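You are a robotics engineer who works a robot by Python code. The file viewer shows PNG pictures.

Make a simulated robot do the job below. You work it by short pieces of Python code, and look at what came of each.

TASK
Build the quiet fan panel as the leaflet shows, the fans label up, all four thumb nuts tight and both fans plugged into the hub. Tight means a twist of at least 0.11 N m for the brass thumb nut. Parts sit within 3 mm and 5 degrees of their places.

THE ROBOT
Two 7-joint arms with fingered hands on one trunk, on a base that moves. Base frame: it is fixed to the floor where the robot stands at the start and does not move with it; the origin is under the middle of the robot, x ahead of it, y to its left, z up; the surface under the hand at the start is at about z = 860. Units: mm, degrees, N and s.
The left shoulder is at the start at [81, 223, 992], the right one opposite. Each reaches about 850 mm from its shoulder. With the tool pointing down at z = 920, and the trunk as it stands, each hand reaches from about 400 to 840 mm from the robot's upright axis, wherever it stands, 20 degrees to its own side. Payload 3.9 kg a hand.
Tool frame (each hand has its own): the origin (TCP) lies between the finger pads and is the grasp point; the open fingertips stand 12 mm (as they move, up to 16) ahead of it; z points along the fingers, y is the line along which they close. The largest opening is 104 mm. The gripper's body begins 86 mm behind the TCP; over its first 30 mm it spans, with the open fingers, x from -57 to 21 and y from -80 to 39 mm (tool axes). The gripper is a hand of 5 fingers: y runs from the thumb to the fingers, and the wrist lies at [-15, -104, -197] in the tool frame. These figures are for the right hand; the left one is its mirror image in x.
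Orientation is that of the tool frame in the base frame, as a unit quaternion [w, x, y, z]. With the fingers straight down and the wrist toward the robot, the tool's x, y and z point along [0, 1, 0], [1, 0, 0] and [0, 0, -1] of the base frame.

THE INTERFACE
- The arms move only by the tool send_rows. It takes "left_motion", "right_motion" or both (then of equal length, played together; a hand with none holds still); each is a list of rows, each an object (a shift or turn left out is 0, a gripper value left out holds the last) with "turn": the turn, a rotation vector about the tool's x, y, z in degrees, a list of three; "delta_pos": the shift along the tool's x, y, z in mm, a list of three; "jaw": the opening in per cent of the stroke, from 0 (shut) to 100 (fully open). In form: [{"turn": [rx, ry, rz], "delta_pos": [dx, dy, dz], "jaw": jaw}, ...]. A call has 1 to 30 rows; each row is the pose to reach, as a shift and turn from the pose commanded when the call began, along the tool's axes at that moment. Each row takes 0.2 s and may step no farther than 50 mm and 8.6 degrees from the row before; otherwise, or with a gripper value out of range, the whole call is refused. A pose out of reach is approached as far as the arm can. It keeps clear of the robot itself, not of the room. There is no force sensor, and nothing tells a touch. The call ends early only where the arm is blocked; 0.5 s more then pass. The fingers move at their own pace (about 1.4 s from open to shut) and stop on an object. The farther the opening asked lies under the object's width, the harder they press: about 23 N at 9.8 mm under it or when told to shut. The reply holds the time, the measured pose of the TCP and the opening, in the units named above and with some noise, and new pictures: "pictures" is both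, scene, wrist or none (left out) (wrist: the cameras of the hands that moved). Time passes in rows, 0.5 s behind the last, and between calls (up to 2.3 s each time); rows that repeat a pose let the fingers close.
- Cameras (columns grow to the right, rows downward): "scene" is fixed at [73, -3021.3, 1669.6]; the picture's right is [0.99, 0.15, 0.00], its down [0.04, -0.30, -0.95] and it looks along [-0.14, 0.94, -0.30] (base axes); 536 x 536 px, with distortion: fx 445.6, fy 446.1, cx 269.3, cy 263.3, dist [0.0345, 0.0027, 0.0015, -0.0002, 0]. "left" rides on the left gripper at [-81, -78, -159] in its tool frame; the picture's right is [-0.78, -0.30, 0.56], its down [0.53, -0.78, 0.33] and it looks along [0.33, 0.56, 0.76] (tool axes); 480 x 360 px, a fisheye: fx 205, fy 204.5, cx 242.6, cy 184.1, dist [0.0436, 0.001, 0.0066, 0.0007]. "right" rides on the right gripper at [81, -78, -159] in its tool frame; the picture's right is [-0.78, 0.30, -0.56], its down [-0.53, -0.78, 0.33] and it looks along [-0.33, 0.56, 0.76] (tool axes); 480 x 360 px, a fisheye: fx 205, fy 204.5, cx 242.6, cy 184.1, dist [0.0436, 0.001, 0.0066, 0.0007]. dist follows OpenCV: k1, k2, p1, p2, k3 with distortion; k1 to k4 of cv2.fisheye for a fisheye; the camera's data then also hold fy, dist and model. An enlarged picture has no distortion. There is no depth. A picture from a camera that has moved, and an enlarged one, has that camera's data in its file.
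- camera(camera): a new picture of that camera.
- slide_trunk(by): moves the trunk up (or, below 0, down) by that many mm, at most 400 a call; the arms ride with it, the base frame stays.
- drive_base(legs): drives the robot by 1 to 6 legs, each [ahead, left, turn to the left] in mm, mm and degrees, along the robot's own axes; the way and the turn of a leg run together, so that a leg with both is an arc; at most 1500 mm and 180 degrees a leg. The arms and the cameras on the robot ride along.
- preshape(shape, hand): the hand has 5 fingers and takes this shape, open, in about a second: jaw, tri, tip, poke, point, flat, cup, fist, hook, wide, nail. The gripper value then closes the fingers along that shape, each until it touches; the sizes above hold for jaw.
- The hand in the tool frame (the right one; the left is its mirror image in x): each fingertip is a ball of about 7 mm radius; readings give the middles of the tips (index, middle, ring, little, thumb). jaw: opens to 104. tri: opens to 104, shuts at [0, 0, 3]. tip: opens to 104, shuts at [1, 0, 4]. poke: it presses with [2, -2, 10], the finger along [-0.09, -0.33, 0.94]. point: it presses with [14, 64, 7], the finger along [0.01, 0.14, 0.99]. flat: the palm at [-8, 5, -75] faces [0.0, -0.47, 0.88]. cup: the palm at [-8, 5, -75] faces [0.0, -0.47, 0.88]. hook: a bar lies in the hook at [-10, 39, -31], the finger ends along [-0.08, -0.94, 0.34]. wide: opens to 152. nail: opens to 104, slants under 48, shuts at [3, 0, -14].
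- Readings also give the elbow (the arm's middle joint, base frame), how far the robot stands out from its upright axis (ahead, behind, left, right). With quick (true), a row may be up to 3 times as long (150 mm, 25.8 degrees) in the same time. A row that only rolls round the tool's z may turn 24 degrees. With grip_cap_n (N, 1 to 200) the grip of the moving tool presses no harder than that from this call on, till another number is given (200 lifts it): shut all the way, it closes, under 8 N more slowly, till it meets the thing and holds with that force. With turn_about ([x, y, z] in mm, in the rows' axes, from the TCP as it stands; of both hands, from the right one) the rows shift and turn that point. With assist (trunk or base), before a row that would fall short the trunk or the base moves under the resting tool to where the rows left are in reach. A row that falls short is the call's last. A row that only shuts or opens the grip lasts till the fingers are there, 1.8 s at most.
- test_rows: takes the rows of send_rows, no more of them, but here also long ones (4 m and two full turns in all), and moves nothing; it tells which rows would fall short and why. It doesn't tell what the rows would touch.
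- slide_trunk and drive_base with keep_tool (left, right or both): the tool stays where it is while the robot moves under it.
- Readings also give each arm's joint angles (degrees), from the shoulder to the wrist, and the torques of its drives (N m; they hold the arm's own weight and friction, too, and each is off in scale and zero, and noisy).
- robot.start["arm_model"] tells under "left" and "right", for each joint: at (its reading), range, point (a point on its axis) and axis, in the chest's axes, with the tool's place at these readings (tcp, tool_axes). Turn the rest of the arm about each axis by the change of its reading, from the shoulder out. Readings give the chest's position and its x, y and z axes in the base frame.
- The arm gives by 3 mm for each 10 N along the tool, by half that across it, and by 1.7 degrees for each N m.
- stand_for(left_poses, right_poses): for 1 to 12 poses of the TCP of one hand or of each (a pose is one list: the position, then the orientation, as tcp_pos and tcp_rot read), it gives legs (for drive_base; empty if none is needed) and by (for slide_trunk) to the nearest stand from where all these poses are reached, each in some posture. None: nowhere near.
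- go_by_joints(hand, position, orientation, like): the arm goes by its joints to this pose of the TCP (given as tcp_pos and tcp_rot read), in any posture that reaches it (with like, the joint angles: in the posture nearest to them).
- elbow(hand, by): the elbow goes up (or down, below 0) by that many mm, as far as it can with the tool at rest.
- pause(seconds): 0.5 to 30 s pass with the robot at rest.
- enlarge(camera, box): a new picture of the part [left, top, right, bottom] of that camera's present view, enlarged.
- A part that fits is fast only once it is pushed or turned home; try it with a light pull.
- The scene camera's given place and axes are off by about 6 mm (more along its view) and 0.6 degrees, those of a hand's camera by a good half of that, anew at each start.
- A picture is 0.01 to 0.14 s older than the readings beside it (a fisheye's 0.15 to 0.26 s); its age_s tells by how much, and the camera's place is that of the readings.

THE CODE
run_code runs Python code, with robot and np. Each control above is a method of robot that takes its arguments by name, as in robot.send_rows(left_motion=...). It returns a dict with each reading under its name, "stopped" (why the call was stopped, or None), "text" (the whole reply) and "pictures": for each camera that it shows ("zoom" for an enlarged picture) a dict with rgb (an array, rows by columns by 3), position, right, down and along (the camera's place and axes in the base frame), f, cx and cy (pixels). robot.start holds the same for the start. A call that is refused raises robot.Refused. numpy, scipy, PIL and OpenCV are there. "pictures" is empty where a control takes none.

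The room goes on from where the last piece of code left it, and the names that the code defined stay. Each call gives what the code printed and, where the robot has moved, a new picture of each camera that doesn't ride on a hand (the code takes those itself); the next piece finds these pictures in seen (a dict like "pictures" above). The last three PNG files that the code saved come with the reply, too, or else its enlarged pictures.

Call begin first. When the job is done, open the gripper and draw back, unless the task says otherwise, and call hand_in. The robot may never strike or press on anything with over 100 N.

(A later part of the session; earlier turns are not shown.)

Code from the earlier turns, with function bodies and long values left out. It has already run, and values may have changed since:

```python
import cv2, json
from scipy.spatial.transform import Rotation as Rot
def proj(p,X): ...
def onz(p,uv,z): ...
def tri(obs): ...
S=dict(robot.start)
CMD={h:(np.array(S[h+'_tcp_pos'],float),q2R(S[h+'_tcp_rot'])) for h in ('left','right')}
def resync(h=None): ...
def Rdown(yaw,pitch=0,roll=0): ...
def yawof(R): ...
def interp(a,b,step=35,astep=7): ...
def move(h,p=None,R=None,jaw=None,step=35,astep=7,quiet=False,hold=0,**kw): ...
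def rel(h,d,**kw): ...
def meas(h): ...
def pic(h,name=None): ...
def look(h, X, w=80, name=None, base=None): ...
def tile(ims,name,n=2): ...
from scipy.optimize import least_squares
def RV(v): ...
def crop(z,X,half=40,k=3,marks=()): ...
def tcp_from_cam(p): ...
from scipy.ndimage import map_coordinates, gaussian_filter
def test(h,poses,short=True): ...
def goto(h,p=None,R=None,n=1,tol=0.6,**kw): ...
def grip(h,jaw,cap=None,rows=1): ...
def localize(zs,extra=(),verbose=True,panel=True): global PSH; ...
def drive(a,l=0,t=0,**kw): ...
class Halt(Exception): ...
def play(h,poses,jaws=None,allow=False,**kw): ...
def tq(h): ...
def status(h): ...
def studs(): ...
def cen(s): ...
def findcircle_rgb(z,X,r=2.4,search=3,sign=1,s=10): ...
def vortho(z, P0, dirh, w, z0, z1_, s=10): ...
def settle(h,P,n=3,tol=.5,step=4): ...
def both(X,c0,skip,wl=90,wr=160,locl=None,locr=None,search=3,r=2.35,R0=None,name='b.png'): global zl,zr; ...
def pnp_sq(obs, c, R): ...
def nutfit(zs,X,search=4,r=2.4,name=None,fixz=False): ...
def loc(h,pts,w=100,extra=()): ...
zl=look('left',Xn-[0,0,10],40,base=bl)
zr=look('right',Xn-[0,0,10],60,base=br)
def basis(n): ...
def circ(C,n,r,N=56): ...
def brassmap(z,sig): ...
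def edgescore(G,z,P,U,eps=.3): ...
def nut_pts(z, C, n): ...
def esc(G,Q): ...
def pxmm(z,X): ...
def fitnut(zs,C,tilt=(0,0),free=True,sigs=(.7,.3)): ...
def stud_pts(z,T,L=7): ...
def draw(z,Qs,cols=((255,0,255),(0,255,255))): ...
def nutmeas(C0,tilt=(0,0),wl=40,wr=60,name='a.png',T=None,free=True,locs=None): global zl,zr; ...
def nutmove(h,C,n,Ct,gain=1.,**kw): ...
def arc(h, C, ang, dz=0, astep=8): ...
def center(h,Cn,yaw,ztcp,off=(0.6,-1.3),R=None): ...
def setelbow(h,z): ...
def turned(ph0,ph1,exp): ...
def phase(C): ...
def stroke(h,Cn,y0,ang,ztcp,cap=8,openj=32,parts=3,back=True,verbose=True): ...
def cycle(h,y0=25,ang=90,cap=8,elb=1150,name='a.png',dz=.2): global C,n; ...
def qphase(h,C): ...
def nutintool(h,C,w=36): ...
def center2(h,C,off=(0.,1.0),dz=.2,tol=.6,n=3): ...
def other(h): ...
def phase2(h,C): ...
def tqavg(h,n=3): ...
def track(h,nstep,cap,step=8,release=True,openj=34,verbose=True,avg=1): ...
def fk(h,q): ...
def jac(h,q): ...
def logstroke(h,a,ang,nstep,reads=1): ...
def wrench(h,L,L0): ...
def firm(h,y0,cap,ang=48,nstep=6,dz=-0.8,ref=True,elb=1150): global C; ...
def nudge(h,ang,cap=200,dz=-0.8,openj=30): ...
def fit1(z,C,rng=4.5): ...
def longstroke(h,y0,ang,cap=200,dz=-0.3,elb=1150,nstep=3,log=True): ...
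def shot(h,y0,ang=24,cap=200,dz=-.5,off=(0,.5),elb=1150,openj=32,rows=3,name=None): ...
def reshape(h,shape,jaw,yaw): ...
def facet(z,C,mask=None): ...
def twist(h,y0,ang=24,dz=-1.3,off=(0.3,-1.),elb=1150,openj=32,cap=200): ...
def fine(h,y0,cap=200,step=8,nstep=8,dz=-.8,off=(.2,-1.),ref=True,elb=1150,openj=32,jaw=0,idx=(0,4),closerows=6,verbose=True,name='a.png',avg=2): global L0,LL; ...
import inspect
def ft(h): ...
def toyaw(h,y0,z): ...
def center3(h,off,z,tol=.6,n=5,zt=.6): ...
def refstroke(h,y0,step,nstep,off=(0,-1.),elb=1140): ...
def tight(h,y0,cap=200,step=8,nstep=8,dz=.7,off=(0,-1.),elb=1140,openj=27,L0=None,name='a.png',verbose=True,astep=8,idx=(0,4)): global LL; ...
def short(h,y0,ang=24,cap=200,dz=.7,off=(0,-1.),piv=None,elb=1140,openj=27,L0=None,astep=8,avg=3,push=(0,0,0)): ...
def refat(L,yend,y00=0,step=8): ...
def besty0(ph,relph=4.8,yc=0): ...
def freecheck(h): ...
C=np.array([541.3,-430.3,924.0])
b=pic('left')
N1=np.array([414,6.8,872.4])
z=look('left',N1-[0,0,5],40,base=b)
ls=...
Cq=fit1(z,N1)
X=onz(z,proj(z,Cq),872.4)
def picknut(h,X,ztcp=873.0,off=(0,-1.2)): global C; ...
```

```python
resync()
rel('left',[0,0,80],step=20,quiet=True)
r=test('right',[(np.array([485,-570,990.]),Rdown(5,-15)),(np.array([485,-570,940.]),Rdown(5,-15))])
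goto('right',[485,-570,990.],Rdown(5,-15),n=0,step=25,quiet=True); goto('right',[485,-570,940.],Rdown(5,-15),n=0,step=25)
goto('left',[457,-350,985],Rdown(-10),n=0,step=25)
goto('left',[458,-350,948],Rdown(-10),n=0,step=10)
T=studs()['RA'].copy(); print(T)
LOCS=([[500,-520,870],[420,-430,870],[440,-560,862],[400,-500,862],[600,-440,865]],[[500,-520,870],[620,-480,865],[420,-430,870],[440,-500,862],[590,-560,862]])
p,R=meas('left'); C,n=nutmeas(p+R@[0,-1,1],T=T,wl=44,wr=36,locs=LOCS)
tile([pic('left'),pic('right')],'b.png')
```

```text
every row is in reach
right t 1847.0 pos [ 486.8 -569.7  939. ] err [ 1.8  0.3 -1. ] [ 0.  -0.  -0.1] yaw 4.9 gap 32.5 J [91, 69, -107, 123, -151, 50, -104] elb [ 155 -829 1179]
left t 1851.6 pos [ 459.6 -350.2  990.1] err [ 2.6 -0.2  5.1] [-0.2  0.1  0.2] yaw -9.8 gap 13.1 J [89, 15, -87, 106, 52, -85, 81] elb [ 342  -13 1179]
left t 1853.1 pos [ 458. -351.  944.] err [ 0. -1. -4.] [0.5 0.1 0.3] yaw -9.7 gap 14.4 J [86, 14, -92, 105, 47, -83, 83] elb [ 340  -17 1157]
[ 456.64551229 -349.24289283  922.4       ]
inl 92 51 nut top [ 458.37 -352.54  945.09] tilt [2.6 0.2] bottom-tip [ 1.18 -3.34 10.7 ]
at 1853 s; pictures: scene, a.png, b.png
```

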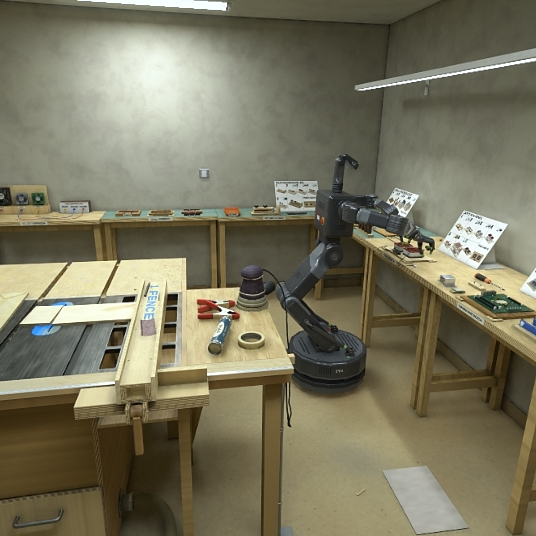

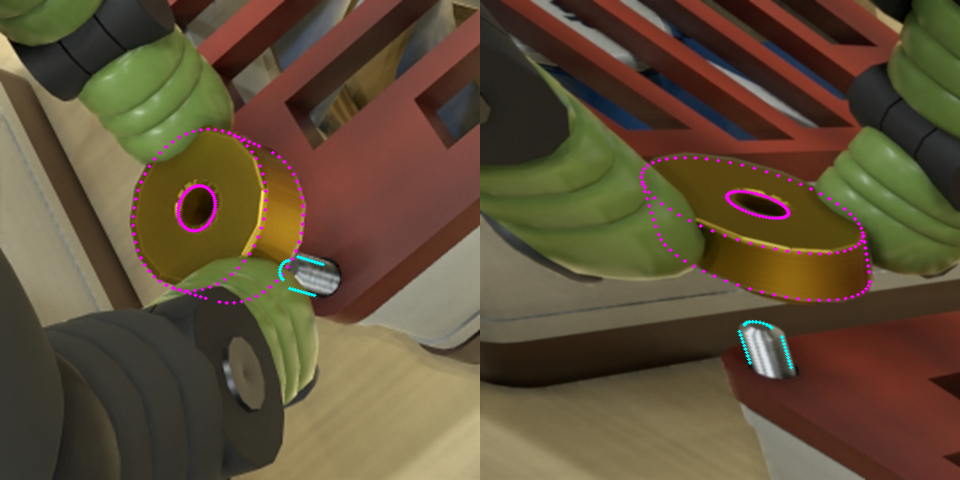

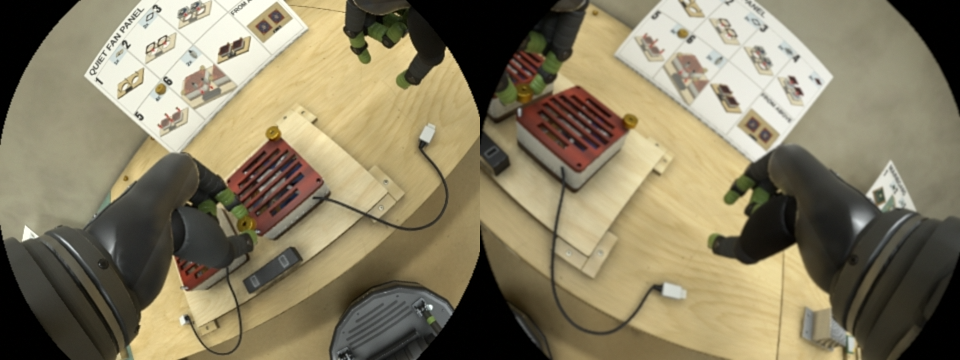

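```python
def fitstud(zs,T0,zfix=922.4,rng=2.5):
    sc={}
    maps=[]
    for z in zs:
        im=z['rgb'].astype(float); s=im.sum(2)+30; f=np.stack([(im[...,0]-im[...,2])/s*3,np.log(s)*.25],-1)
        maps.append(gaussian_filter(f,(1.2,1.2,0)))
    def score(T_):
        tot=0
        for z,f in zip(zs,maps):
            Q=stud_pts(z,T_,6); u=Q[:,:2]; nn=Q[:,2:4]; c=proj(z,T_-[0,0,3]); sg=np.sign(((u-c)*nn).sum(1))[:,None]; nn=nn*sg
            a=map_coordinates(f[...,0],[(u+2.5*nn)[:,1],(u+2.5*nn)[:,0]],order=1)-map_coordinates(f[...,0],[(u-2.5*nn)[:,1],(u-2.5*nn)[:,0]],order=1)
            tot+=np.sqrt(np.clip(a,0,None)).mean()
        return tot
    best=max(((score(np.array([T0[0]+i,T0[1]+j,zfix])),i,j) for i in np.arange(-rng,rng+.01,.2) for j in np.arange(-rng,rng+.01,.2)))
    return np.array([T0[0]+best[1],T0[1]+best[2],zfix]),best[0]
T,s=fitstud([zl,zr],T); print(T,s,zl.get('psh'))
tile([crop(dict(z,rgb=np.asarray(draw(z,[stud_pts(z,T)]))),T,60,4) for z in (zl,zr)],'a.png')
```

```text
[ 456.34551229 -350.34289283  922.4       ] 1.1811847066061536 None
at 1853 s; pictures: a.png
```

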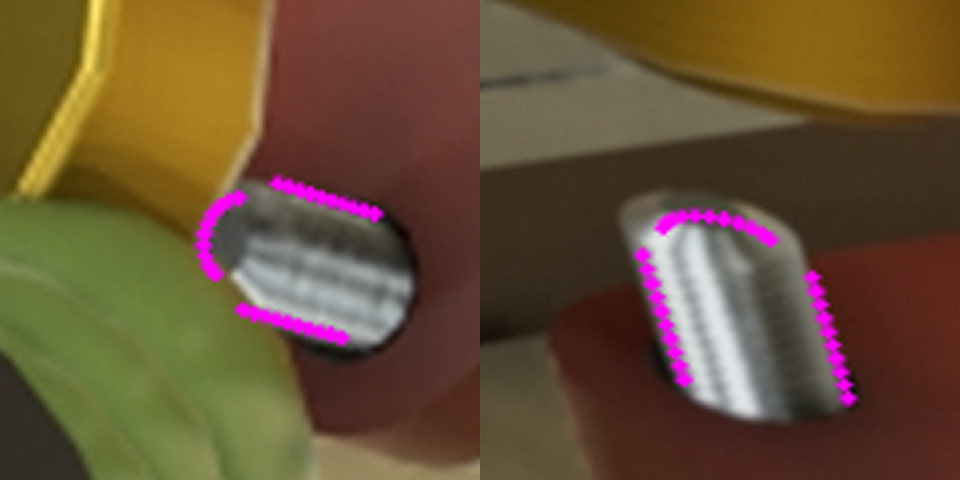

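```python
T=np.array([456.3,-350.1,922.5])
def nm(h='left',**kw):
    global C,n
    p,R=meas(h); C,n=nutmeas(p+R@AIN,tilt=np.degrees((R@NIN)[:2]),T=T,wl=44 if h=='left' else 36,wr=36 if h=='left' else 44,locs=LOCS,**kw); setin(h)
def setin(h):
    global AIN,NIN
    p,R=meas(h); AIN=R.T@(C-p); NIN=R.T@n
setin('left')
nutmove('left',C,n,T+[0,0,17]); nm()
nutmove('left',C,n,T+[0,0,14]); nm()
```

```text
left t 1854.3 pos [ 455.1 -350.4  940.1] err [-0.9 -2.8 -2.3] [0.2 0.  0.3] yaw -9.7 gap 14.4 J [86, 15, -93, 107, 43, -83, 86] elb [ 342  -13 1150]
inl 81 43 nut top [ 457.32 -350.31  939.22] tilt [ 4.7 -0.3] bottom-tip [ 0.03 -0.16  4.76]
left t 1855.4 pos [ 454.8 -348.7  937.1] err [-0.1 -1.4 -2.4] [-0.1  0.  -0.1] yaw -10.1 gap 14.4 J [85, 15, -95, 110, 37, -84, 89] elb [ 340  -11 1148]
inl 87 48 nut top [ 455.61 -349.7   936.99] tilt [2.8 2.1] bottom-tip [-1.29 -0.03  2.51]
at 1855 s; pictures: scene, a.png
```

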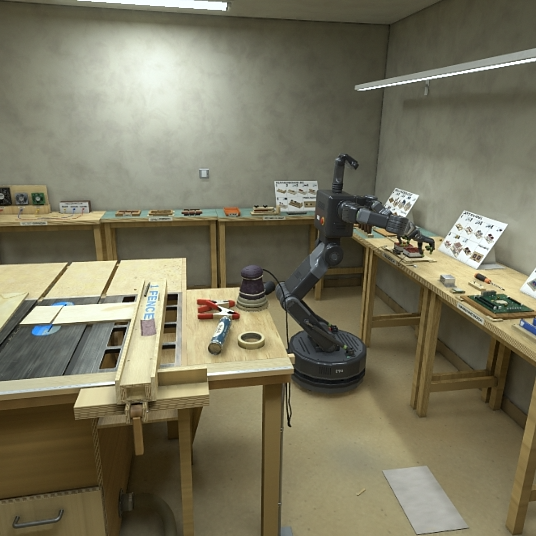

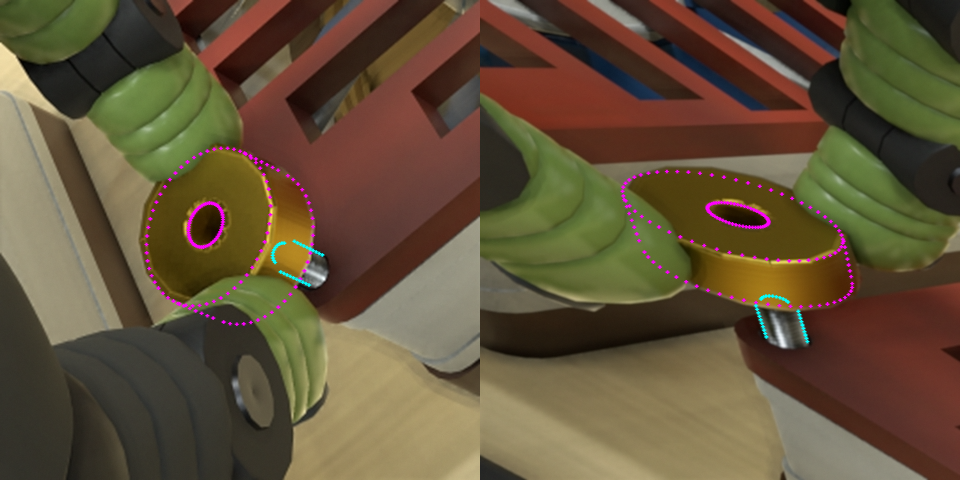

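```python
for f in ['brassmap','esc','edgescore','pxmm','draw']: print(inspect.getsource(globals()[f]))
def greenmask(z,grow=5):
    im=gaussian_filter(z['rgb'].astype(float),(1,1,0)); m=(im[...,1]>im[...,0]*1.03)&(im[...,1]>im[...,2]*1.15)
    m=cv2.morphologyEx(m.astype(np.uint8),cv2.MORPH_OPEN,np.ones((3,3),np.uint8))
    return cv2.dilate(m,np.ones((2*grow+1,2*grow+1),np.uint8))>0
def nearbrass(z,grow=6):
    im=gaussian_filter(z['rgb'].astype(float),(1,1,0)); m=(im[...,0]>=im[...,1]*1.03)&(im[...,1]>im[...,0]*.45)&(im[...,2]<.42*im[...,1])&(im[...,0]>25)
    return cv2.dilate(m.astype(np.uint8),np.ones((2*grow+1,2*grow+1),np.uint8))>0
def fitnut2(zs,C,tilt=(0,0),free=True):
    nn=lambda w: (lambda v:v/np.linalg.norm(v))(np.array([np.tan(np.radians(w[3])),np.tan(np.radians(w[4])),1.]))
    w=np.r_[C,tilt].astype(float); pre=[]
    for z in zs:
        im=np.log(z['rgb'].astype(float)+15); pre.append((gaussian_filter(im,(1.1,1.1,0)),greenmask(z),nearbrass(z)))
    for rng in (1.3,.8,.5,.4):
        obs=[]
        for z,(g,gm,bm) in zip(zs,pre):
            Q=nut_pts(z,w[:3],nn(w)); k=pxmm(z,w[:3]); t=np.arange(-rng*k,rng*k+.1,.5); P=Q[:,None,:2]+t[None,:,None]*Q[:,None,2:4]
            v=np.stack([map_coordinates(g[...,c],[P[...,1],P[...,0]],order=1,mode='nearest') for c in range(3)],-1)
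            e=np.linalg.norm(np.gradient(v,axis=1),axis=2)*np.exp(-(t/(rng*k*1.2))**2)[None]
            j=e.argmax(1); E=P[np.arange(len(P)),j]; ix=np.clip(E.round().astype(int),0,479)
            ok=~gm[ix[:,1],ix[:,0]]&bm[ix[:,1],ix[:,0]]&(e.max(1)>.015)&(j>0)&(j<len(t)-1)
            obs.append((z,E,ok,k,len(Q)))
        w0=w.copy(); base=[nut_pts(z,w0[:3],nn(w0)) for z in zs]
        def P3(z,w):
            v=w0[:3]-z['position']; v/=np.linalg.norm(v); n0=nn(w0); n1=nn(w); D=RV(np.cross(n0,n1)); out=[]
            for dz,r,half in ((-0.25,8.8,0),(0,2.45,0),(-7.75,8.8,1)):
                P,U=circ(w0[:3]+n0*dz,n0,r)
                if half: P=P[U@v<-0.05]
                out.append(P)
            s=np.cross(n0,v); s/=np.linalg.norm(s)
            for sg in (1,-1): out.append(w0[:3]+sg*8.85*s-np.outer(np.linspace(1,7,7),n0))
            return proj(z,(np.vstack(out)-w0[:3])@D.T+w[:3])
        def f(w): return np.r_[np.concatenate([(((P3(z,w)-E)*Q[:,2:4]).sum(1)/k)[ok] for (z,E,ok,k,_),Q in zip(obs,base)]),w[3:]*(.003 if free else 1)]
        r=least_squares(f,w,loss='cauchy',f_scale=.2); w=r.x
    return w[:3],nn(w),obs,float(np.median(abs(r.fun)))
C2,n2,obs,res=fitnut2([zl,zr],C,np.degrees(n[:2])); print(C2,np.degrees(n2[:2]),res,C2-12*n2-T)
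def drawfit(obs,C,n,T=None):
    out=[]
    for z,E,ok,k,_ in obs:
        im=z['rgb'].astype(np.uint8).copy(); Q=nut_pts(z,C,n)
        for q in Q[ok]: cv2.circle(im,(int(q[0]*16),int(q[1]*16)),16,(255,0,255),-1,cv2.LINE_AA,4)
        if T is not None:
            for q in stud_pts(z,T): cv2.circle(im,(int(q[0]*16),int(q[1]*16)),14,(0,255,255),-1,cv2.LINE_AA,4)
        out.append(im)
    return out
tile(drawfit(obs,C2,n2,T),'a.png'); print(Rot.from_matrix(Rdown(yawof(meas('left')[1])).T@meas('left')[1]).as_rotvec(degrees=True))
```

```text
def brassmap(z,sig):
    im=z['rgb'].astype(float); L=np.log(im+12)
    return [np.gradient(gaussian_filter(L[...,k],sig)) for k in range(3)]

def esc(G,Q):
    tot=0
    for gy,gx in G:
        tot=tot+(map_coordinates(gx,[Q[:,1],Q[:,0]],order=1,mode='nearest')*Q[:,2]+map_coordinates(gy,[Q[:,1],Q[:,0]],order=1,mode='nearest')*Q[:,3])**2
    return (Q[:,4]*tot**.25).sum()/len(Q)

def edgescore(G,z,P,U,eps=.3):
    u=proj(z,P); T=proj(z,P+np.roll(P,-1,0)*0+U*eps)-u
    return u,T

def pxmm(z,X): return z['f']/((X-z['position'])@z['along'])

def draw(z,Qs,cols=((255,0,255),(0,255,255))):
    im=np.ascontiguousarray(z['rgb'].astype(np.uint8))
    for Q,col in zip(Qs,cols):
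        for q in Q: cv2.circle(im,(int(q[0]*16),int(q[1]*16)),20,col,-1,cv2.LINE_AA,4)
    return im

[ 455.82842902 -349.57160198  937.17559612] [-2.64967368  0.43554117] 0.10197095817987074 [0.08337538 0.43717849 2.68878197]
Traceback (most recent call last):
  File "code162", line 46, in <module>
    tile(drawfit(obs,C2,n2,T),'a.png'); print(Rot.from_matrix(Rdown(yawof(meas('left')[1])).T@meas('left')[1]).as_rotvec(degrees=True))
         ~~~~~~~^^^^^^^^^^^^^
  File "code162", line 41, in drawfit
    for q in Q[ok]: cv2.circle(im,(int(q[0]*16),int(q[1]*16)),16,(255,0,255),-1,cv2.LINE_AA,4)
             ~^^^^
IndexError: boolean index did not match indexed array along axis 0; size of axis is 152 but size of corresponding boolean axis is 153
at 1855 s; pictures: none, as the robot has not moved
```

```python
def drawfit(obs,C,n,T=None):
    out=[]
    for z,E,ok,k,_ in obs:
        im=np.ascontiguousarray(z['rgb'].astype(np.uint8)); Q=nut_pts(z,C,n)
        for q in Q: cv2.circle(im,(int(q[0]*16),int(q[1]*16)),14,(255,0,255),-1,cv2.LINE_AA,4)
        if T is not None:
            for q in stud_pts(z,T): cv2.circle(im,(int(q[0]*16),int(q[1]*16)),14,(0,255,255),-1,cv2.LINE_AA,4)
        out.append(im)
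    return out
def nutmeas2(C0,tilt=(0,0),wl=44,wr=36,free=True,name='a.png',coarse=False,doloc=True):
    global zl,zr
    bl=pic('left'); br=pic('right')
    zl=look('left',C0-[0,0,7],wl,base=bl); zr=look('right',C0-[0,0,7],wr,base=br)
    ins=lambda b,P: 10<proj(b,P)[0]<470 and 5<proj(b,P)[1]<355
    ll=[look('left',P,100,base=bl) for P in LOCS[0] if ins(bl,P)]; lr=[look('right',P,100,base=br) for P in LOCS[1] if ins(br,P)]
    a=localize(ll,[zl],verbose=False); b=localize(lr,[zr],verbose=False)
    if coarse: C0=tri([(z,proj(z,fit1(z,C0))) for z in (zl,zr)])[0]
    else: C0=fitnut([zl,zr],C0,(0,0),False,sigs=(1.2,.6))[0]
    C,n,obs,res=fitnut2([zl,zr],C0,tilt,free)
    print('inl %d %d nut top %s tilt %s res %.2f bottom-tip %s'%(a,b,np.round(C,2),np.round(np.degrees(n[:2]),1),res,np.round(C-12*n-T,2)))
    if name: tile(drawfit(obs,C,n,T),name)
    return C,n
def nm(h='left',**kw):
    global C,n
    p,R=meas(h); C,n=nutmeas2(p+R@AIN,tilt=np.degrees((R@NIN)[:2]),wl=44 if h=='left' else 36,wr=36 if h=='left' else 44,**kw); setin(h)
C,n=C2,n2; setin('left')
nutmove('left',C,n,T+[0,0,14]); nm()
```

```text
left t 1856.3 pos [ 454.3 -350.1  935.7] err [-1.1 -2.2 -3.2] [ 0.2 -0.2 -0.1] yaw -10.2 gap 14.4 J [85, 15, -94, 109, 40, -84, 87] elb [ 339  -15 1145]
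inl 86 51 nut top [ 455.28 -350.52  935.56] tilt [5.2 1.5] res 0.08 bottom-tip [-2.11 -0.73  1.11]
at 1856 s; pictures: scene, a.png
```

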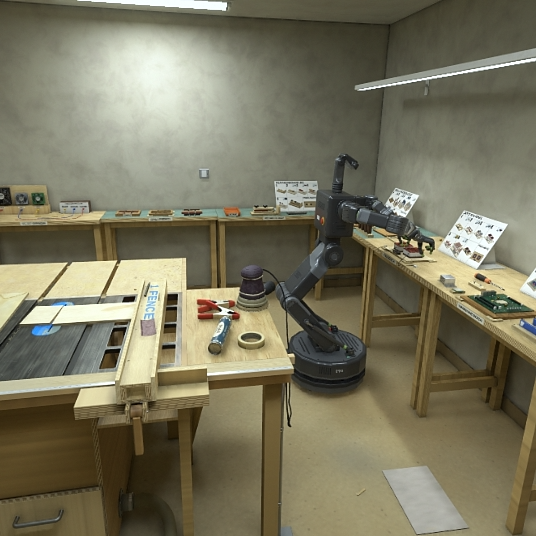

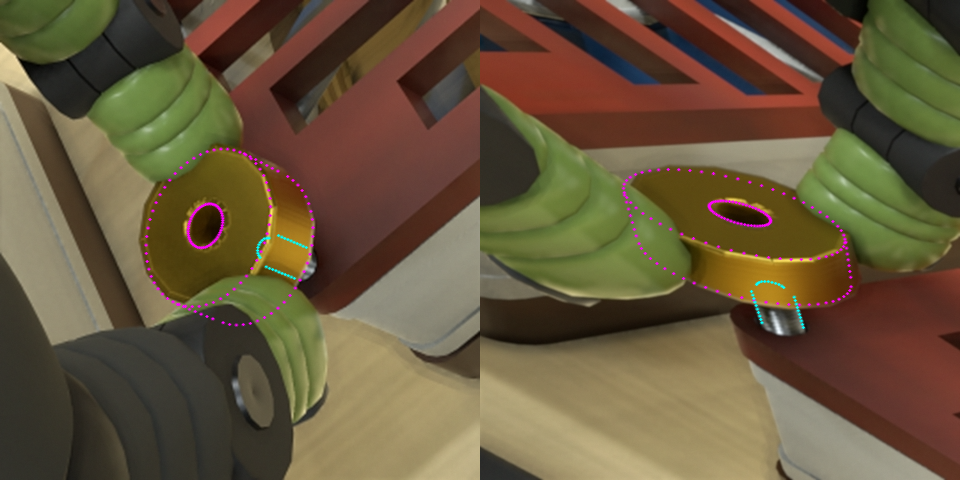

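```python
def silh(z,C):
    im=gaussian_filter(z['rgb'].astype(float),(.8,.8,0)); r,g,bb=im[...,0],im[...,1],im[...,2]
    m=(r>=g*1.0)&(g>r*.40)&(bb<.50*g)&(r>20)
    m=cv2.morphologyEx(m.astype(np.uint8),cv2.MORPH_CLOSE,np.ones((5,5),np.uint8)); m=cv2.morphologyEx(m,cv2.MORPH_OPEN,np.ones((5,5),np.uint8))
    nl,lab=cv2.connectedComponents(m); P=proj(z,circ(C,np.array([0,0,1.]),5.5,24)[0]).round().astype(int).clip(0,479); l=np.bincount(lab[P[:,1],P[:,0]],minlength=nl)[1:].argmax()+1
    cs,_=cv2.findContours((lab==l).astype(np.uint8),cv2.RETR_EXTERNAL,cv2.CHAIN_APPROX_NONE); c=max(cs,key=len)[:,0,:]
    gm=greenmask(z,7); return c[~gm[c[:,1],c[:,0]]][::2].astype(float)
def hullpts(z,C,n,r=8.88):
    P=np.vstack([circ(C+n*dz,n,rr,56)[0] for dz,rr in ((0,r-.5),(-.5,r),(-7.5,r),(-8,r-.5))]); u=proj(z,P)
    from scipy.spatial import ConvexHull
    return ConvexHull(u).equations,u
def fitnut3(zs,C,tilt=(0,0),free=True):
    nn=lambda w: (lambda v:v/np.linalg.norm(v))(np.array([np.tan(np.radians(w[3])),np.tan(np.radians(w[4])),1.]))
    Es=[silh(z,C) for z in zs]; ks=[pxmm(z,C) for z in zs]; w=np.r_[C,tilt,np.zeros(2*len(zs)+1)].astype(float)
    def f(w):
        out=[]
        for i,(z,E,k) in enumerate(zip(zs,Es,ks)):
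            H,_=hullpts(z,w[:3],nn(w),8.88+w[-1]); E2=E+w[5+2*i:7+2*i]*k; out.append(((E2@H[:,:2].T+H[:,2]).max(1)+.5)/k)
        return np.r_[np.concatenate(out),w[5:]*.3,w[3:5]*(.005 if free else 1)]
    for fs in (.6,.15): r=least_squares(f,w,loss='cauchy',f_scale=fs,diff_step=None,x_scale=[1,1,1,5,5]+[1]*(2*len(zs)+1)); w=r.x
    ims=[]
    for i,(z,E,k) in enumerate(zip(zs,Es,ks)):
        im=np.ascontiguousarray(z['rgb'].astype(np.uint8))
        for q in E: cv2.circle(im,(int(q[0]*16),int(q[1]*16)),10,(255,255,255),-1,cv2.LINE_AA,4)
        for q in hullpts(z,w[:3],nn(w),8.88+w[-1])[1][56:168]-w[5+2*i:7+2*i]*k: cv2.circle(im,(int(q[0]*16),int(q[1]*16)),12,(255,0,255),-1,cv2.LINE_AA,4)
        ims.append(im)
    return w[:3],nn(w),ims,(float(np.median(abs(r.fun))),np.round(w[5:],2))
C2,n2,ims,res=fitnut3([zl,zr],C); print(C2,np.degrees(n2[:2]),res,C2-12*n2-T); tile(ims,'a.png')
print(Rot.from_matrix(Rdown(yawof(meas('left')[1])).T@meas('left')[1]).as_rotvec(degrees=True))
```

```text
[ 455.5403675  -350.66479875  935.1326397 ] [-2.71682752 -3.43157783] (0.06630368700110376, array([0.16, 0.03, 0.07, 0.17, 0.02])) [-0.19062147  0.15390923  0.66770404]
[-4.72726455  1.38371281 -0.05711772]
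at 1856 s; pictures: a.png
```

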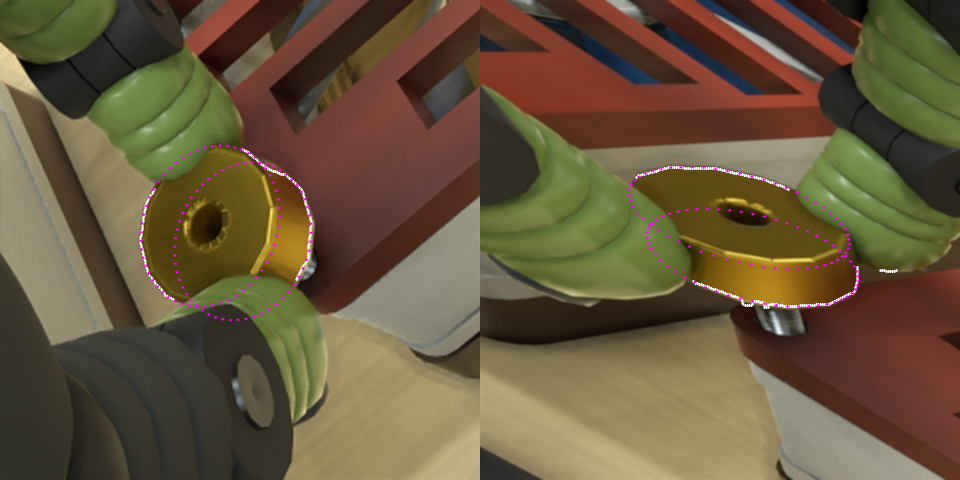

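```python
UP=np.array([0,0,1.])
def headmeas(h,name='a.png',C0=None):
    global zl,zr,C,n,AIN
    p,R=meas(h); C0=p+R@AIN if C0 is None else C0
    bl=pic('left'); br=pic('right'); wl,wr=(44,36) if h=='left' else (36,44)
    zl=look('left',C0-[0,0,7],wl,base=bl); zr=look('right',C0-[0,0,7],wr,base=br)
    ins=lambda b,P: 10<proj(b,P)[0]<470 and 5<proj(b,P)[1]<355
    ll=[look('left',P,100,base=bl) for P in LOCS[0] if ins(bl,P)]; lr=[look('right',P,100,base=br) for P in LOCS[1] if ins(br,P)]
    a=localize(ll,[zl],verbose=False); b=localize(lr,[zr],verbose=False)
    C0=tri([(z,proj(z,fit1(z,C0))) for z in (zl,zr)])[0]
    C1,n1,ims,res=fitnut3([zl,zr],C0); C=C1-4*n1+4*UP; n=UP.copy(); AIN=R.T@(C-p)
    print('inl',a,b,'top',np.round(C,2),'tilt',np.round(np.degrees(n1[:2]),1),'res %.2f'%res[0],'off',np.round((C-T)[:2],2),'gap over tip %.1f'%(C[2]-12-T[2]),'in tool',np.round(AIN,1),ft(h).tolist())
    if name: tile(ims,name)
    return C
C=C2-4*n2+4*UP; n=UP; setin('left')
p,R=CMD['left']; Rn=Rdown(yawof(R),-2.5,0); D=Rn@R.T; pm=meas('left')[0]
move('left',p+(T+[0,0,14.5]+D@(pm-C))-pm,Rn,step=3,astep=2,hold=2); headmeas('left')
nutmove('left',C,n,T+[0,0,13]); headmeas('left')
```

```text
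left t 1857.2 pos [ 455.9 -348.9  939.7] err [-0.  -1.4 -1.1] [ 0.3 -0.   0. ] yaw -10.1 gap 14.4 J [86, 15, -93, 107, 43, -82, 86] elb [ 339  -13 1152]
inl 97 47 top [ 456.69 -349.7   938.35] tilt [-0.2 -3.7] res 0.07 off [0.39 0.4 ] gap over tip 3.8 in tool [-0.7  0.9  1.4] [[-0.7, 13.1, 4.7], [-1.0, -14.0, 2.0]]
left t 1857.9 pos [ 456.5 -349.7  936.2] err [ 0.9 -1.8 -1.7] [ 0.3 -0.   0. ] yaw -10.1 gap 14.4 J [85, 15, -93, 107, 43, -82, 86] elb [ 340  -14 1150]
inl 92 47 top [ 456.63 -350.46  935.54] tilt [-0.7 -2.7] res 0.07 off [ 0.33 -0.36] gap over tip 1.0 in tool [-0.7  0.2  0.7] [[-0.7, 13.1, 4.7], [-1.0, -14.0, 2.0]]
at 1858 s; pictures: scene, a.png
```

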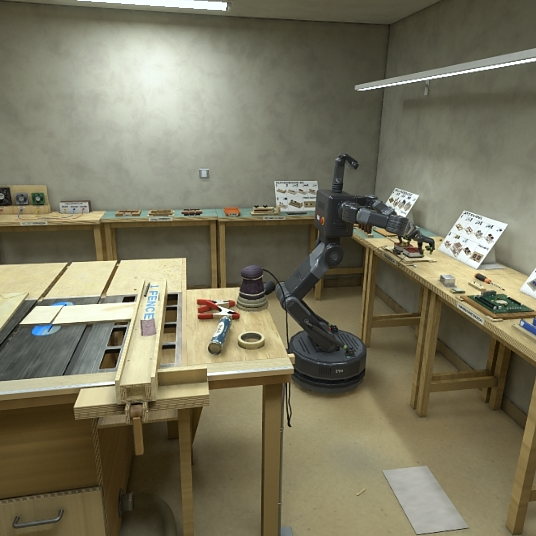

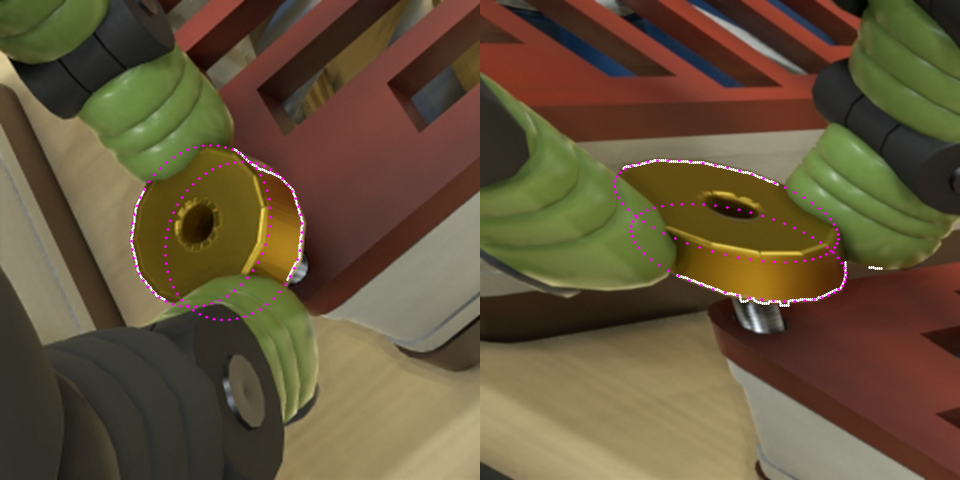

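```python
def lower(h,steps=5,dz=1.5,zmin=927.5):
    for i in range(steps):
        e=(T-C)[:2]; z0=C[2]; a0=AIN.copy()
        rel(h,[e[0]*.6,e[1]*.6,-dz],step=2,hold=2,quiet=True); headmeas(h)
        if C[2]<zmin or abs(AIN[2]-a0[2])>1.6 or np.linalg.norm((T-C)[:2])>1.8: break
lower('left'); status('left')
```

```text
inl 82 46 top [ 455.11 -350.48  934.63] tilt [-0.8 -2.3] res 0.07 off [-1.19 -0.38] gap over tip 0.1 in tool [-1.4  1.   0.2] [[-0.7, 13.1, 4.7], [-1.8, -14.5, 2.5]]
inl 71 48 top [ 452.86 -351.67  938.37] tilt [-5.6  5.1] res 0.11 off [-3.44 -1.57] gap over tip 3.9 in tool [-4.9 -2.  -6.5] [[-0.7, 13.1, 4.7], [-1.8, -14.5, 2.5]]
left t 1859.4 pos [ 456.  -347.2  932. ] err [-0.1  0.3 -2.9] [ 0.3 -0.   0.1] yaw -10.0 gap 14.4 J [85, 15, -94, 107, 42, -82, 86] elb [ 337   -9 1147]
at 1859 s; pictures: scene, a.png
```

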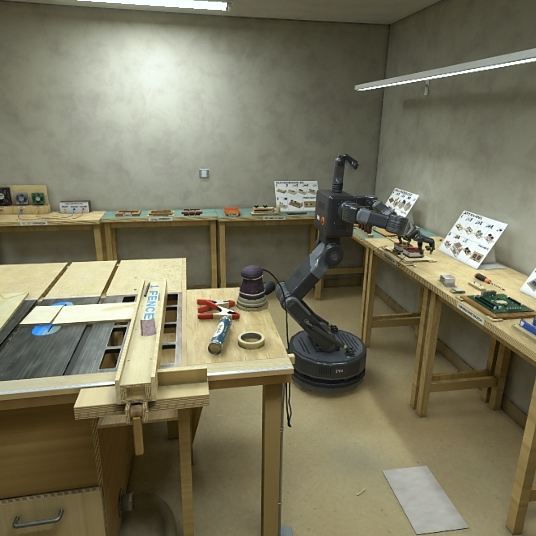

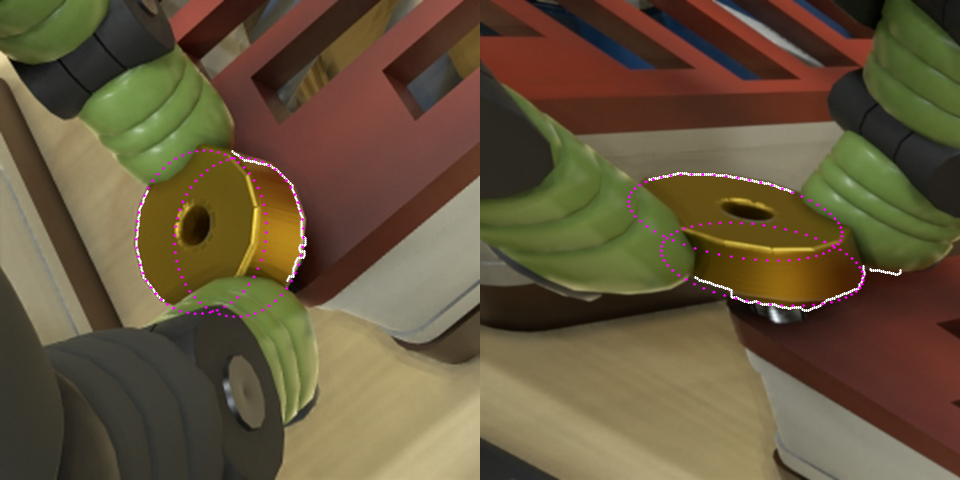

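```python
AIN=np.array([-0.7,0.2,0.7])
rel('left',[0.3,-1.6,0],step=1,hold=2)
def quick(h,name='a.png'):
    p,R=meas(h); X=p+R@AIN
    a=look('left',X-[0,0,7],44 if h=='left' else 36); b=look('right',X-[0,0,7],36 if h=='left' else 44); tile([a,b],name); return a,b
quick('left');
```

```text
left t 1860.5 pos [ 457.2 -349.6  931.8] err [ 0.8 -0.5 -3.1] [0.4 0.  0. ] yaw -10.1 gap 12.4 J [85, 15, -94, 107, 42, -82, 86] elb [ 340  -11 1147]
at 1861 s; pictures: scene, a.png
```

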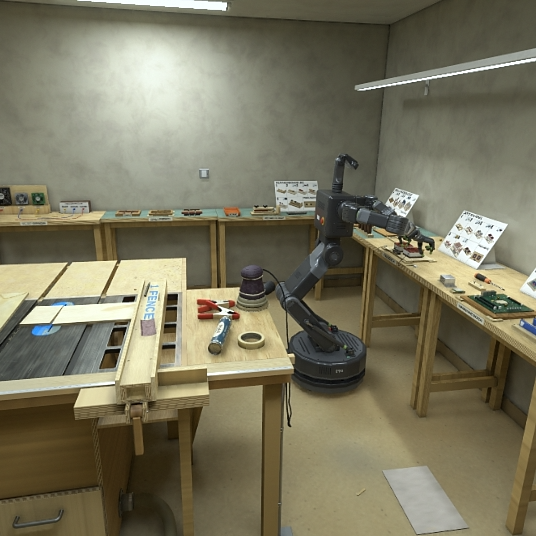

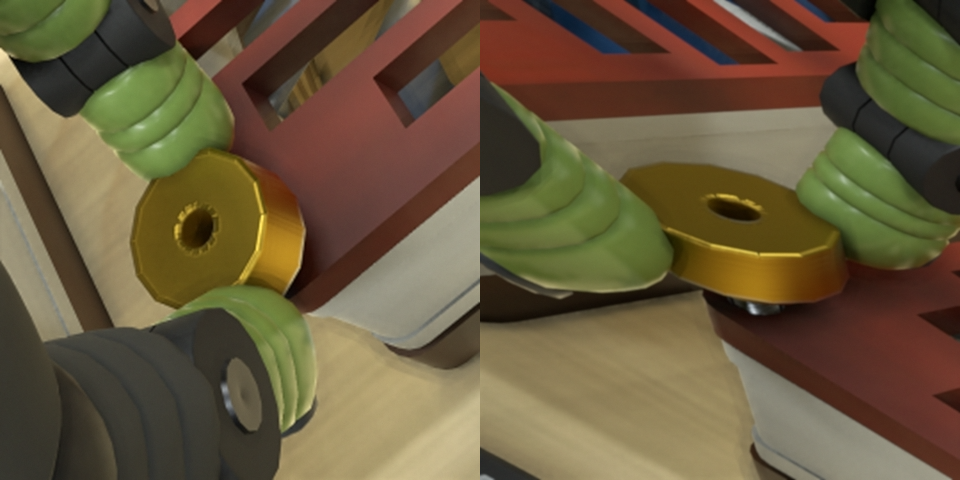

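```python
headmeas('left'); 
P0=np.array([456.9,-349.7])
for i in range(3):
    e=P0-meas('left')[0][:2]
    rel('left',[e[0]*.4,e[1]*.4,-1.3],step=2,hold=2,quiet=True); print(meas('left')[0]); headmeas('left',C0=np.r_[T[:2],meas('left')[0][2]-.7])
    if C[2]<928: break
```

```text
inl 88 42 top [ 455.95 -350.43  931.94] tilt [-0.2 -2.3] res 0.08 off [-0.35 -0.33] gap over tip -2.6 in tool [-1.  -1.1 -0.2] [[-0.3, 13.8, 4.1], [0.2, -15.5, 2.3]]
[ 457.  -349.5  932.8]
inl 75 42 top [ 455.73 -351.41  931.79] tilt [-0.7 -2.2] res 0.09 off [-0.57 -1.31] gap over tip -2.7 in tool [-2.1 -1.   1. ] [[-0.3, 13.8, 4.1], [0.2, -15.5, 2.3]]
[ 457.2 -350.3  930.2]
inl 82 47 top [ 456.78 -349.25  928.25] tilt [-5.6 -3.1] res 0.12 off [0.48 0.85] gap over tip -6.3 in tool [ 1.  -0.7  1.9] [[-0.3, 13.8, 4.1], [0.2, -15.5, 2.3]]
[ 457.7 -349.   928.7]
inl 76 48 top [ 454.7 -351.1  930.4] tilt [ 0.5 -1.9] res 0.08 off [-1.6 -1. ] gap over tip -4.1 in tool [-2.6 -2.5 -1.8] [[-0.3, 13.8, 4.1], [-1.5, -14.9, 2.8]]
at 1863 s; pictures: scene, a.png
```

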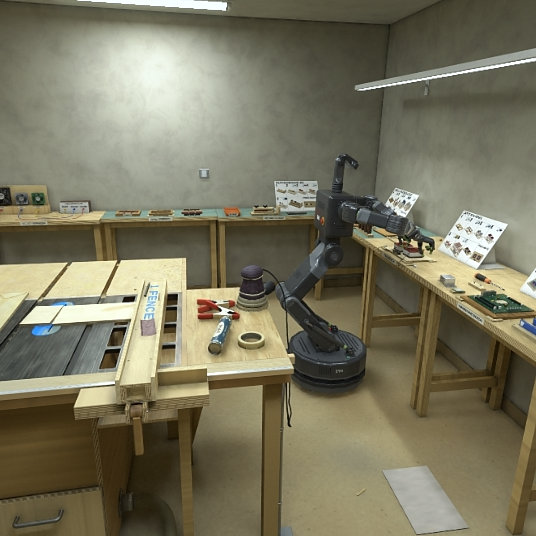

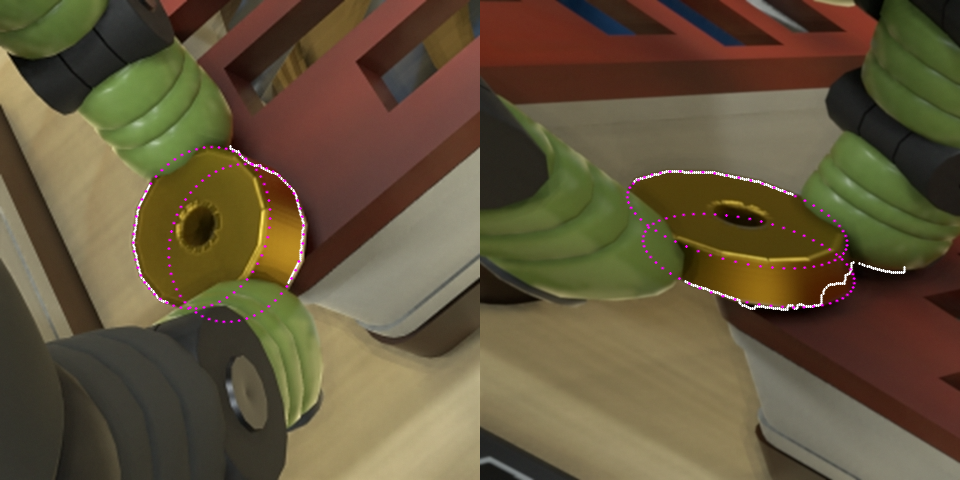

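```python
rel('left',[-.3,-.2,-.8],step=2,hold=2)
grip('left',27)
rel('left',[0,0,4],quiet=True)
C,n=nutmeas(np.r_[T[:2],927.5],T=T,wl=40,wr=36,locs=LOCS)
print(facet(zl,C),facet(zr,C))
```

```text
left t 1864.0 pos [ 456.3 -350.5  928.2] err [ 0.5 -1.3 -2. ] [0.4 0.  0. ] yaw -10.1 gap 13.8 J [85, 15, -94, 107, 42, -82, 86] elb [ 338  -18 1143]
left t 1865.8 pos [ 455.8 -350.9  928.9] err [ 0.  -1.7 -1.3] [0.4 0.  0. ] yaw -10.1 gap 27.3 J [85, 15, -94, 107, 42, -82, 86] elb [ 338  -18 1143]
inl 80 48 nut top [ 457.05 -349.35  927.14] tilt [2.2 1.9] bottom-tip [ 0.29  0.36 -7.34]
(13.1, 4.19) (12.6, 2.07)
at 1866 s; pictures: scene, a.png
```

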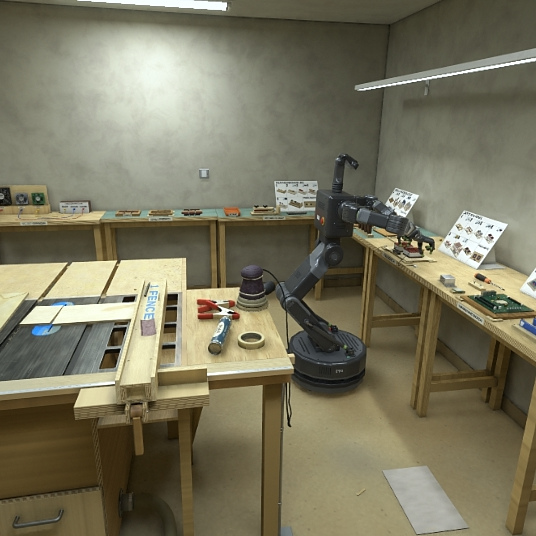

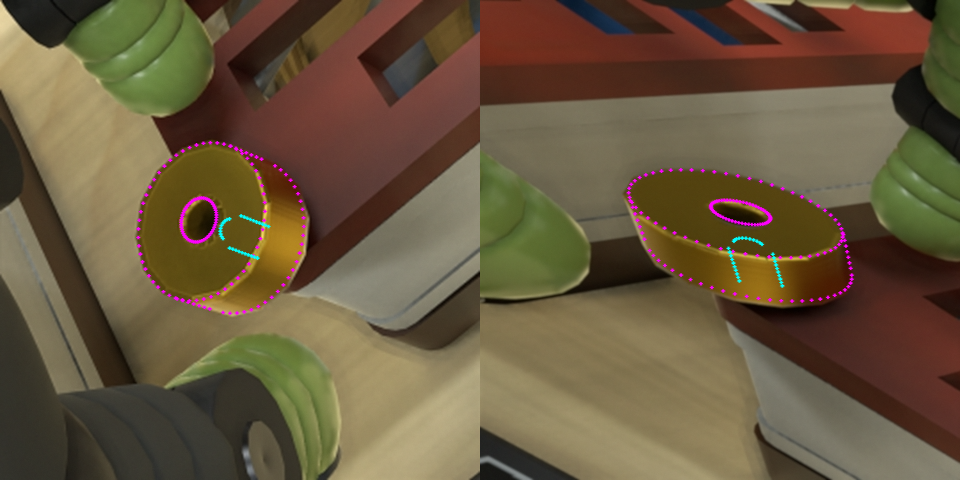

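```python
def turn(h,y0,cap=8,step=16,nstep=6,dz=.8,off=(0,-1.),elb=1150,openj=27,L0=None,y00=0,name=None,sink=0.,gate=5.5):
    global LL,TOT
    toyaw(h,y0+3,C[2]+4)
    if elb and abs(S[h+'_elbow'][2]-elb)>25: setelbow(h,elb); resync(h)
    p,R=CMD[h]; move(h,p,R@meas(h)[1].T@Rdown(y0),quiet=True); freecheck(h)
    a0,X,pt,z=center3(h,off,C[2]+dz,tol=.8,zt=.7); C[:2]=X[:2]
    p0=facet(z,fit1(z,C)); play(h,[CMD[h]]*2,[0]*2,grip_cap_n=min(cap,8)); f=ft(h)
    if not 25<f[0,1]-f[1,1]<35: play(h,[CMD[h]],[openj]); raise Halt('bad grip %s'%f.tolist())
    if cap>8: play(h,[CMD[h]],[0],grip_cap_n=cap)
    a=np.array([a0[0],a0[1],0]); ims=[]; ph=p0[0]; tot=0; tr=[]; xs=[]; mz=[]; th=[]; end='ok'
    ps=arc(h,meas(h)[0]+meas(h)[1]@a,-step*nstep,-sink,astep=step+1e-6)
    for k,p in enumerate(ps):
        play(h,interp(CMD[h],p,astep=8.2)); f=ft(h); l=[np.array(S[h+'_joint angles']),tq(h),f]
        z=look(h,C-[0,0,4],36); Cq=fit1(z,C); X=onz(z,proj(z,Cq),C[2]); pt,Rt=tcp_from_cam(z); at=Rt.T@(X-pt); fa=facet(z,Cq,yawof(Rt)); ims.append(z['rgb'][120:360,120:360])
        lo=step/2-12.85; tot+=(ph-fa[0]-lo)%(360/14)+lo; ph=fa[0]; tr.append(round(tot)); xs.append(round(at[0],1)); th.append(float(f[1,0]))
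        if L0: mz.append(round(wrench(h,[l],[refat(L0,y0-(k+1)*step,y00)])[0][5],2))
        if f[0,1]-f[1,1]<20 or abs(at[0]-off[0])>gate: end='OFF'; break
    play(h,[CMD[h]],[openj]); p1=qphase(h,C)[0]; tot+=(ph-p1[0]+12.85)%(360/14)-12.85
    rel(h,[0,0,3],quiet=True); TOT+=tot
    print('y0 %.0f cap %d start %s adv %.0f total %.0f %s | nut %s x %s thumb %s Mz %s'%(y0,cap,np.round(a0,1),tot,TOT,end,tr,[float(x) for x in xs],th,[float(m) for m in mz]))
    if name: tile(ims,name,6)
    return tot
resync(); rel('right',[10,-35,0],quiet=True)
TOT=0; C=np.array([456.8,-349.6,927.1])
for i in range(3): turn('left',5,sink=.2,name='b.png')
C1,n=nutmeas(C.copy(),T=T,wl=40,wr=32,locs=LOCS)
```

```text
y0 5 cap 8 start [ 0.8 -0.4  1.4] adv 92 total 92 ok | nut [10, 25, 41, 57, 74, 92] x [0.1, 0.4, -0.1, 0.6, 1.2, 2.2] thumb [-1.2, -0.8, -0.4, 0.4, 0.4, 1.5] Mz []
y0 5 cap 8 start [ 0.1 -1.7  1. ] adv 101 total 192 ok | nut [16, 36, 49, 66, 83, 100] x [-0.5, -0.1, 0.2, 0.2, 1.3, 1.5] thumb [0.2, 0.2, 0.7, 0.7, 0.7, 0.2] Mz []
y0 5 cap 8 start [-0.2 -0.8  0.1] adv 82 total 274 ok | nut [3, 16, 31, 49, 65, 81] x [0.6, 0.2, -0.4, 0.3, 0.2, 0.3] thumb [-1.7, -1.7, -1.7, -0.9, -0.9, -0.9] Mz []
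inl 46 45 nut top [ 457.16 -349.12  926.77] tilt [2.5 0.5] bottom-tip [ 0.34  0.86 -7.72]
at 1912 s; pictures: scene, b.png, a.png
```

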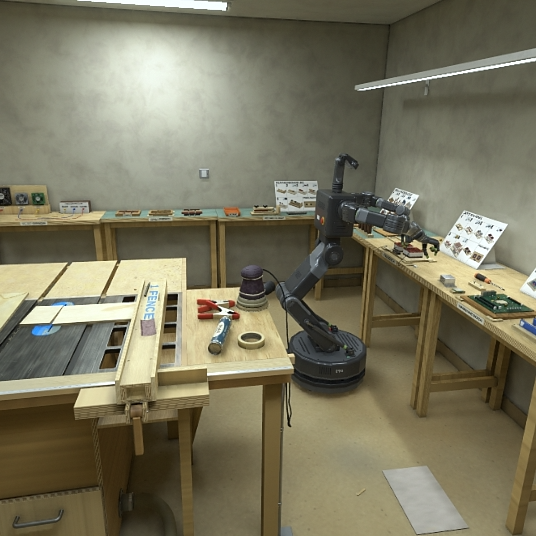

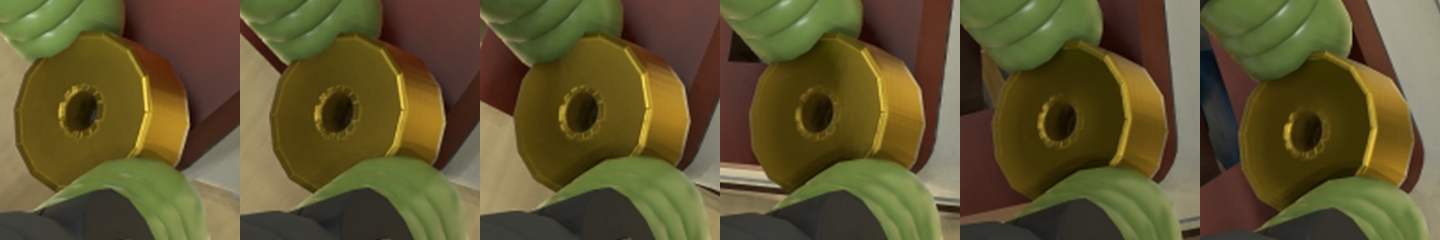

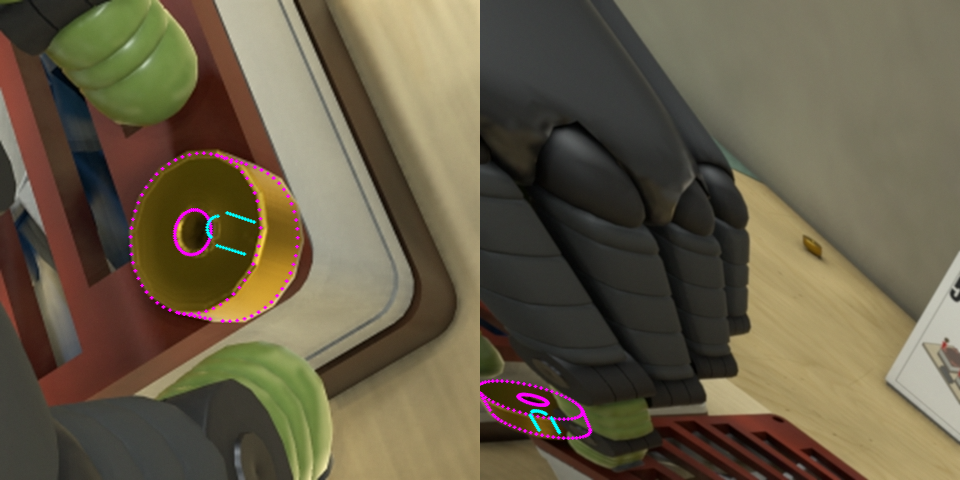

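```python
goto('right',[500,-585,940.],Rdown(12,-15),n=0)
def height(h,y=0,**kw):
    global C
    toyaw(h,y,C[2]+5); C1,n=nutmeas(C.copy(),T=T,wl=40 if h=='left' else 34,wr=34 if h=='left' else 40,locs=LOCS,free=False,**kw); 
    if abs(C1[2]-C[2])<1.5: C[2]=(C[2]+2*C1[2])/3
    return C1
height('left',-5)
for k in range(2):
    for i in range(3):
        a=turn('left',5,sink=.2); C[2]-=a/360*.55
    height('left',-5)
```

```text
right t 1912.8 pos [ 498.4 -583.1  940.1] err [-1.6  1.9  0.1] [ 0.1  0.1 -0. ] yaw 11.9 gap 32.5 J [95, 71, -110, 119, -144, 39, -115] elb [ 144 -832 1188]
inl 63 38 nut top [ 456.05 -349.1   926.94] tilt [-0.  0.] bottom-tip [-0.25  1.   -7.56]
y0 5 cap 8 start [-0.2 -1.6  0.8] adv 98 total 372 ok | nut [15, 32, 49, 65, 80, 97] x [-1.0, -0.9, -0.2, 0.0, -0.1, 0.5] thumb [-0.6, -0.6, -0.6, -0.6, 0.1, 0.1] Mz []
y0 5 cap 8 start [-0.2 -1.1  1.7] adv 82 total 455 ok | nut [5, 19, 34, 51, 68, 82] x [-0.6, -0.2, -0.5, -0.0, 0.2, 0.6] thumb [-1.2, -0.4, -0.4, 1.3, 1.3, 1.3] Mz []
y0 5 cap 8 start [ 0.2 -1.   0.1] adv 94 total 549 ok | nut [17, 33, 50, 65, 80, 95] x [0.3, 0.5, 0.8, 0.2, 0.2, 0.2] thumb [0.4, -1.3, 0.2, 0.2, -0.4, -1.1] Mz []
inl 12 36 nut top [ 455.49 -350.62  927.  ] tilt [0.  0.1] bottom-tip [-0.81 -0.55 -7.5 ]
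y0 5 cap 8 start [ 0.2 -1.2  0.9] adv 87 total 636 ok | nut [4, 19, 36, 52, 72, 87] x [-0.1, -0.6, -0.3, -0.1, 0.9, 1.1] thumb [-1.7, -1.7, -0.9, -0.2, 0.7, 0.2] Mz []
y0 5 cap 8 start [ 0.2 -0.3  1.2] adv 100 total 735 ok | nut [16, 33, 49, 66, 82, 99] x [0.4, 0.2, 1.0, 1.5, 1.5, 2.1] thumb [-0.5, -0.5, 0.5, 0.5, 0.5, 0.5] Mz []
y0 5 cap 8 start [ 0.2 -0.7  0.1] adv 83 total 819 ok | nut [2, 15, 32, 47, 65, 84] x [0.2, 0.3, 0.7, 0.8, 1.7, 2.3] thumb [-0.9, -2.3, -0.8, -0.8, -0.8, 0.3] Mz []
inl 82 34 nut top [ 456.47 -349.64  925.5 ] tilt [-0.  0.] bottom-tip [ 0.18  0.46 -9.  ]
at 2015 s; pictures: scene, a.png
```

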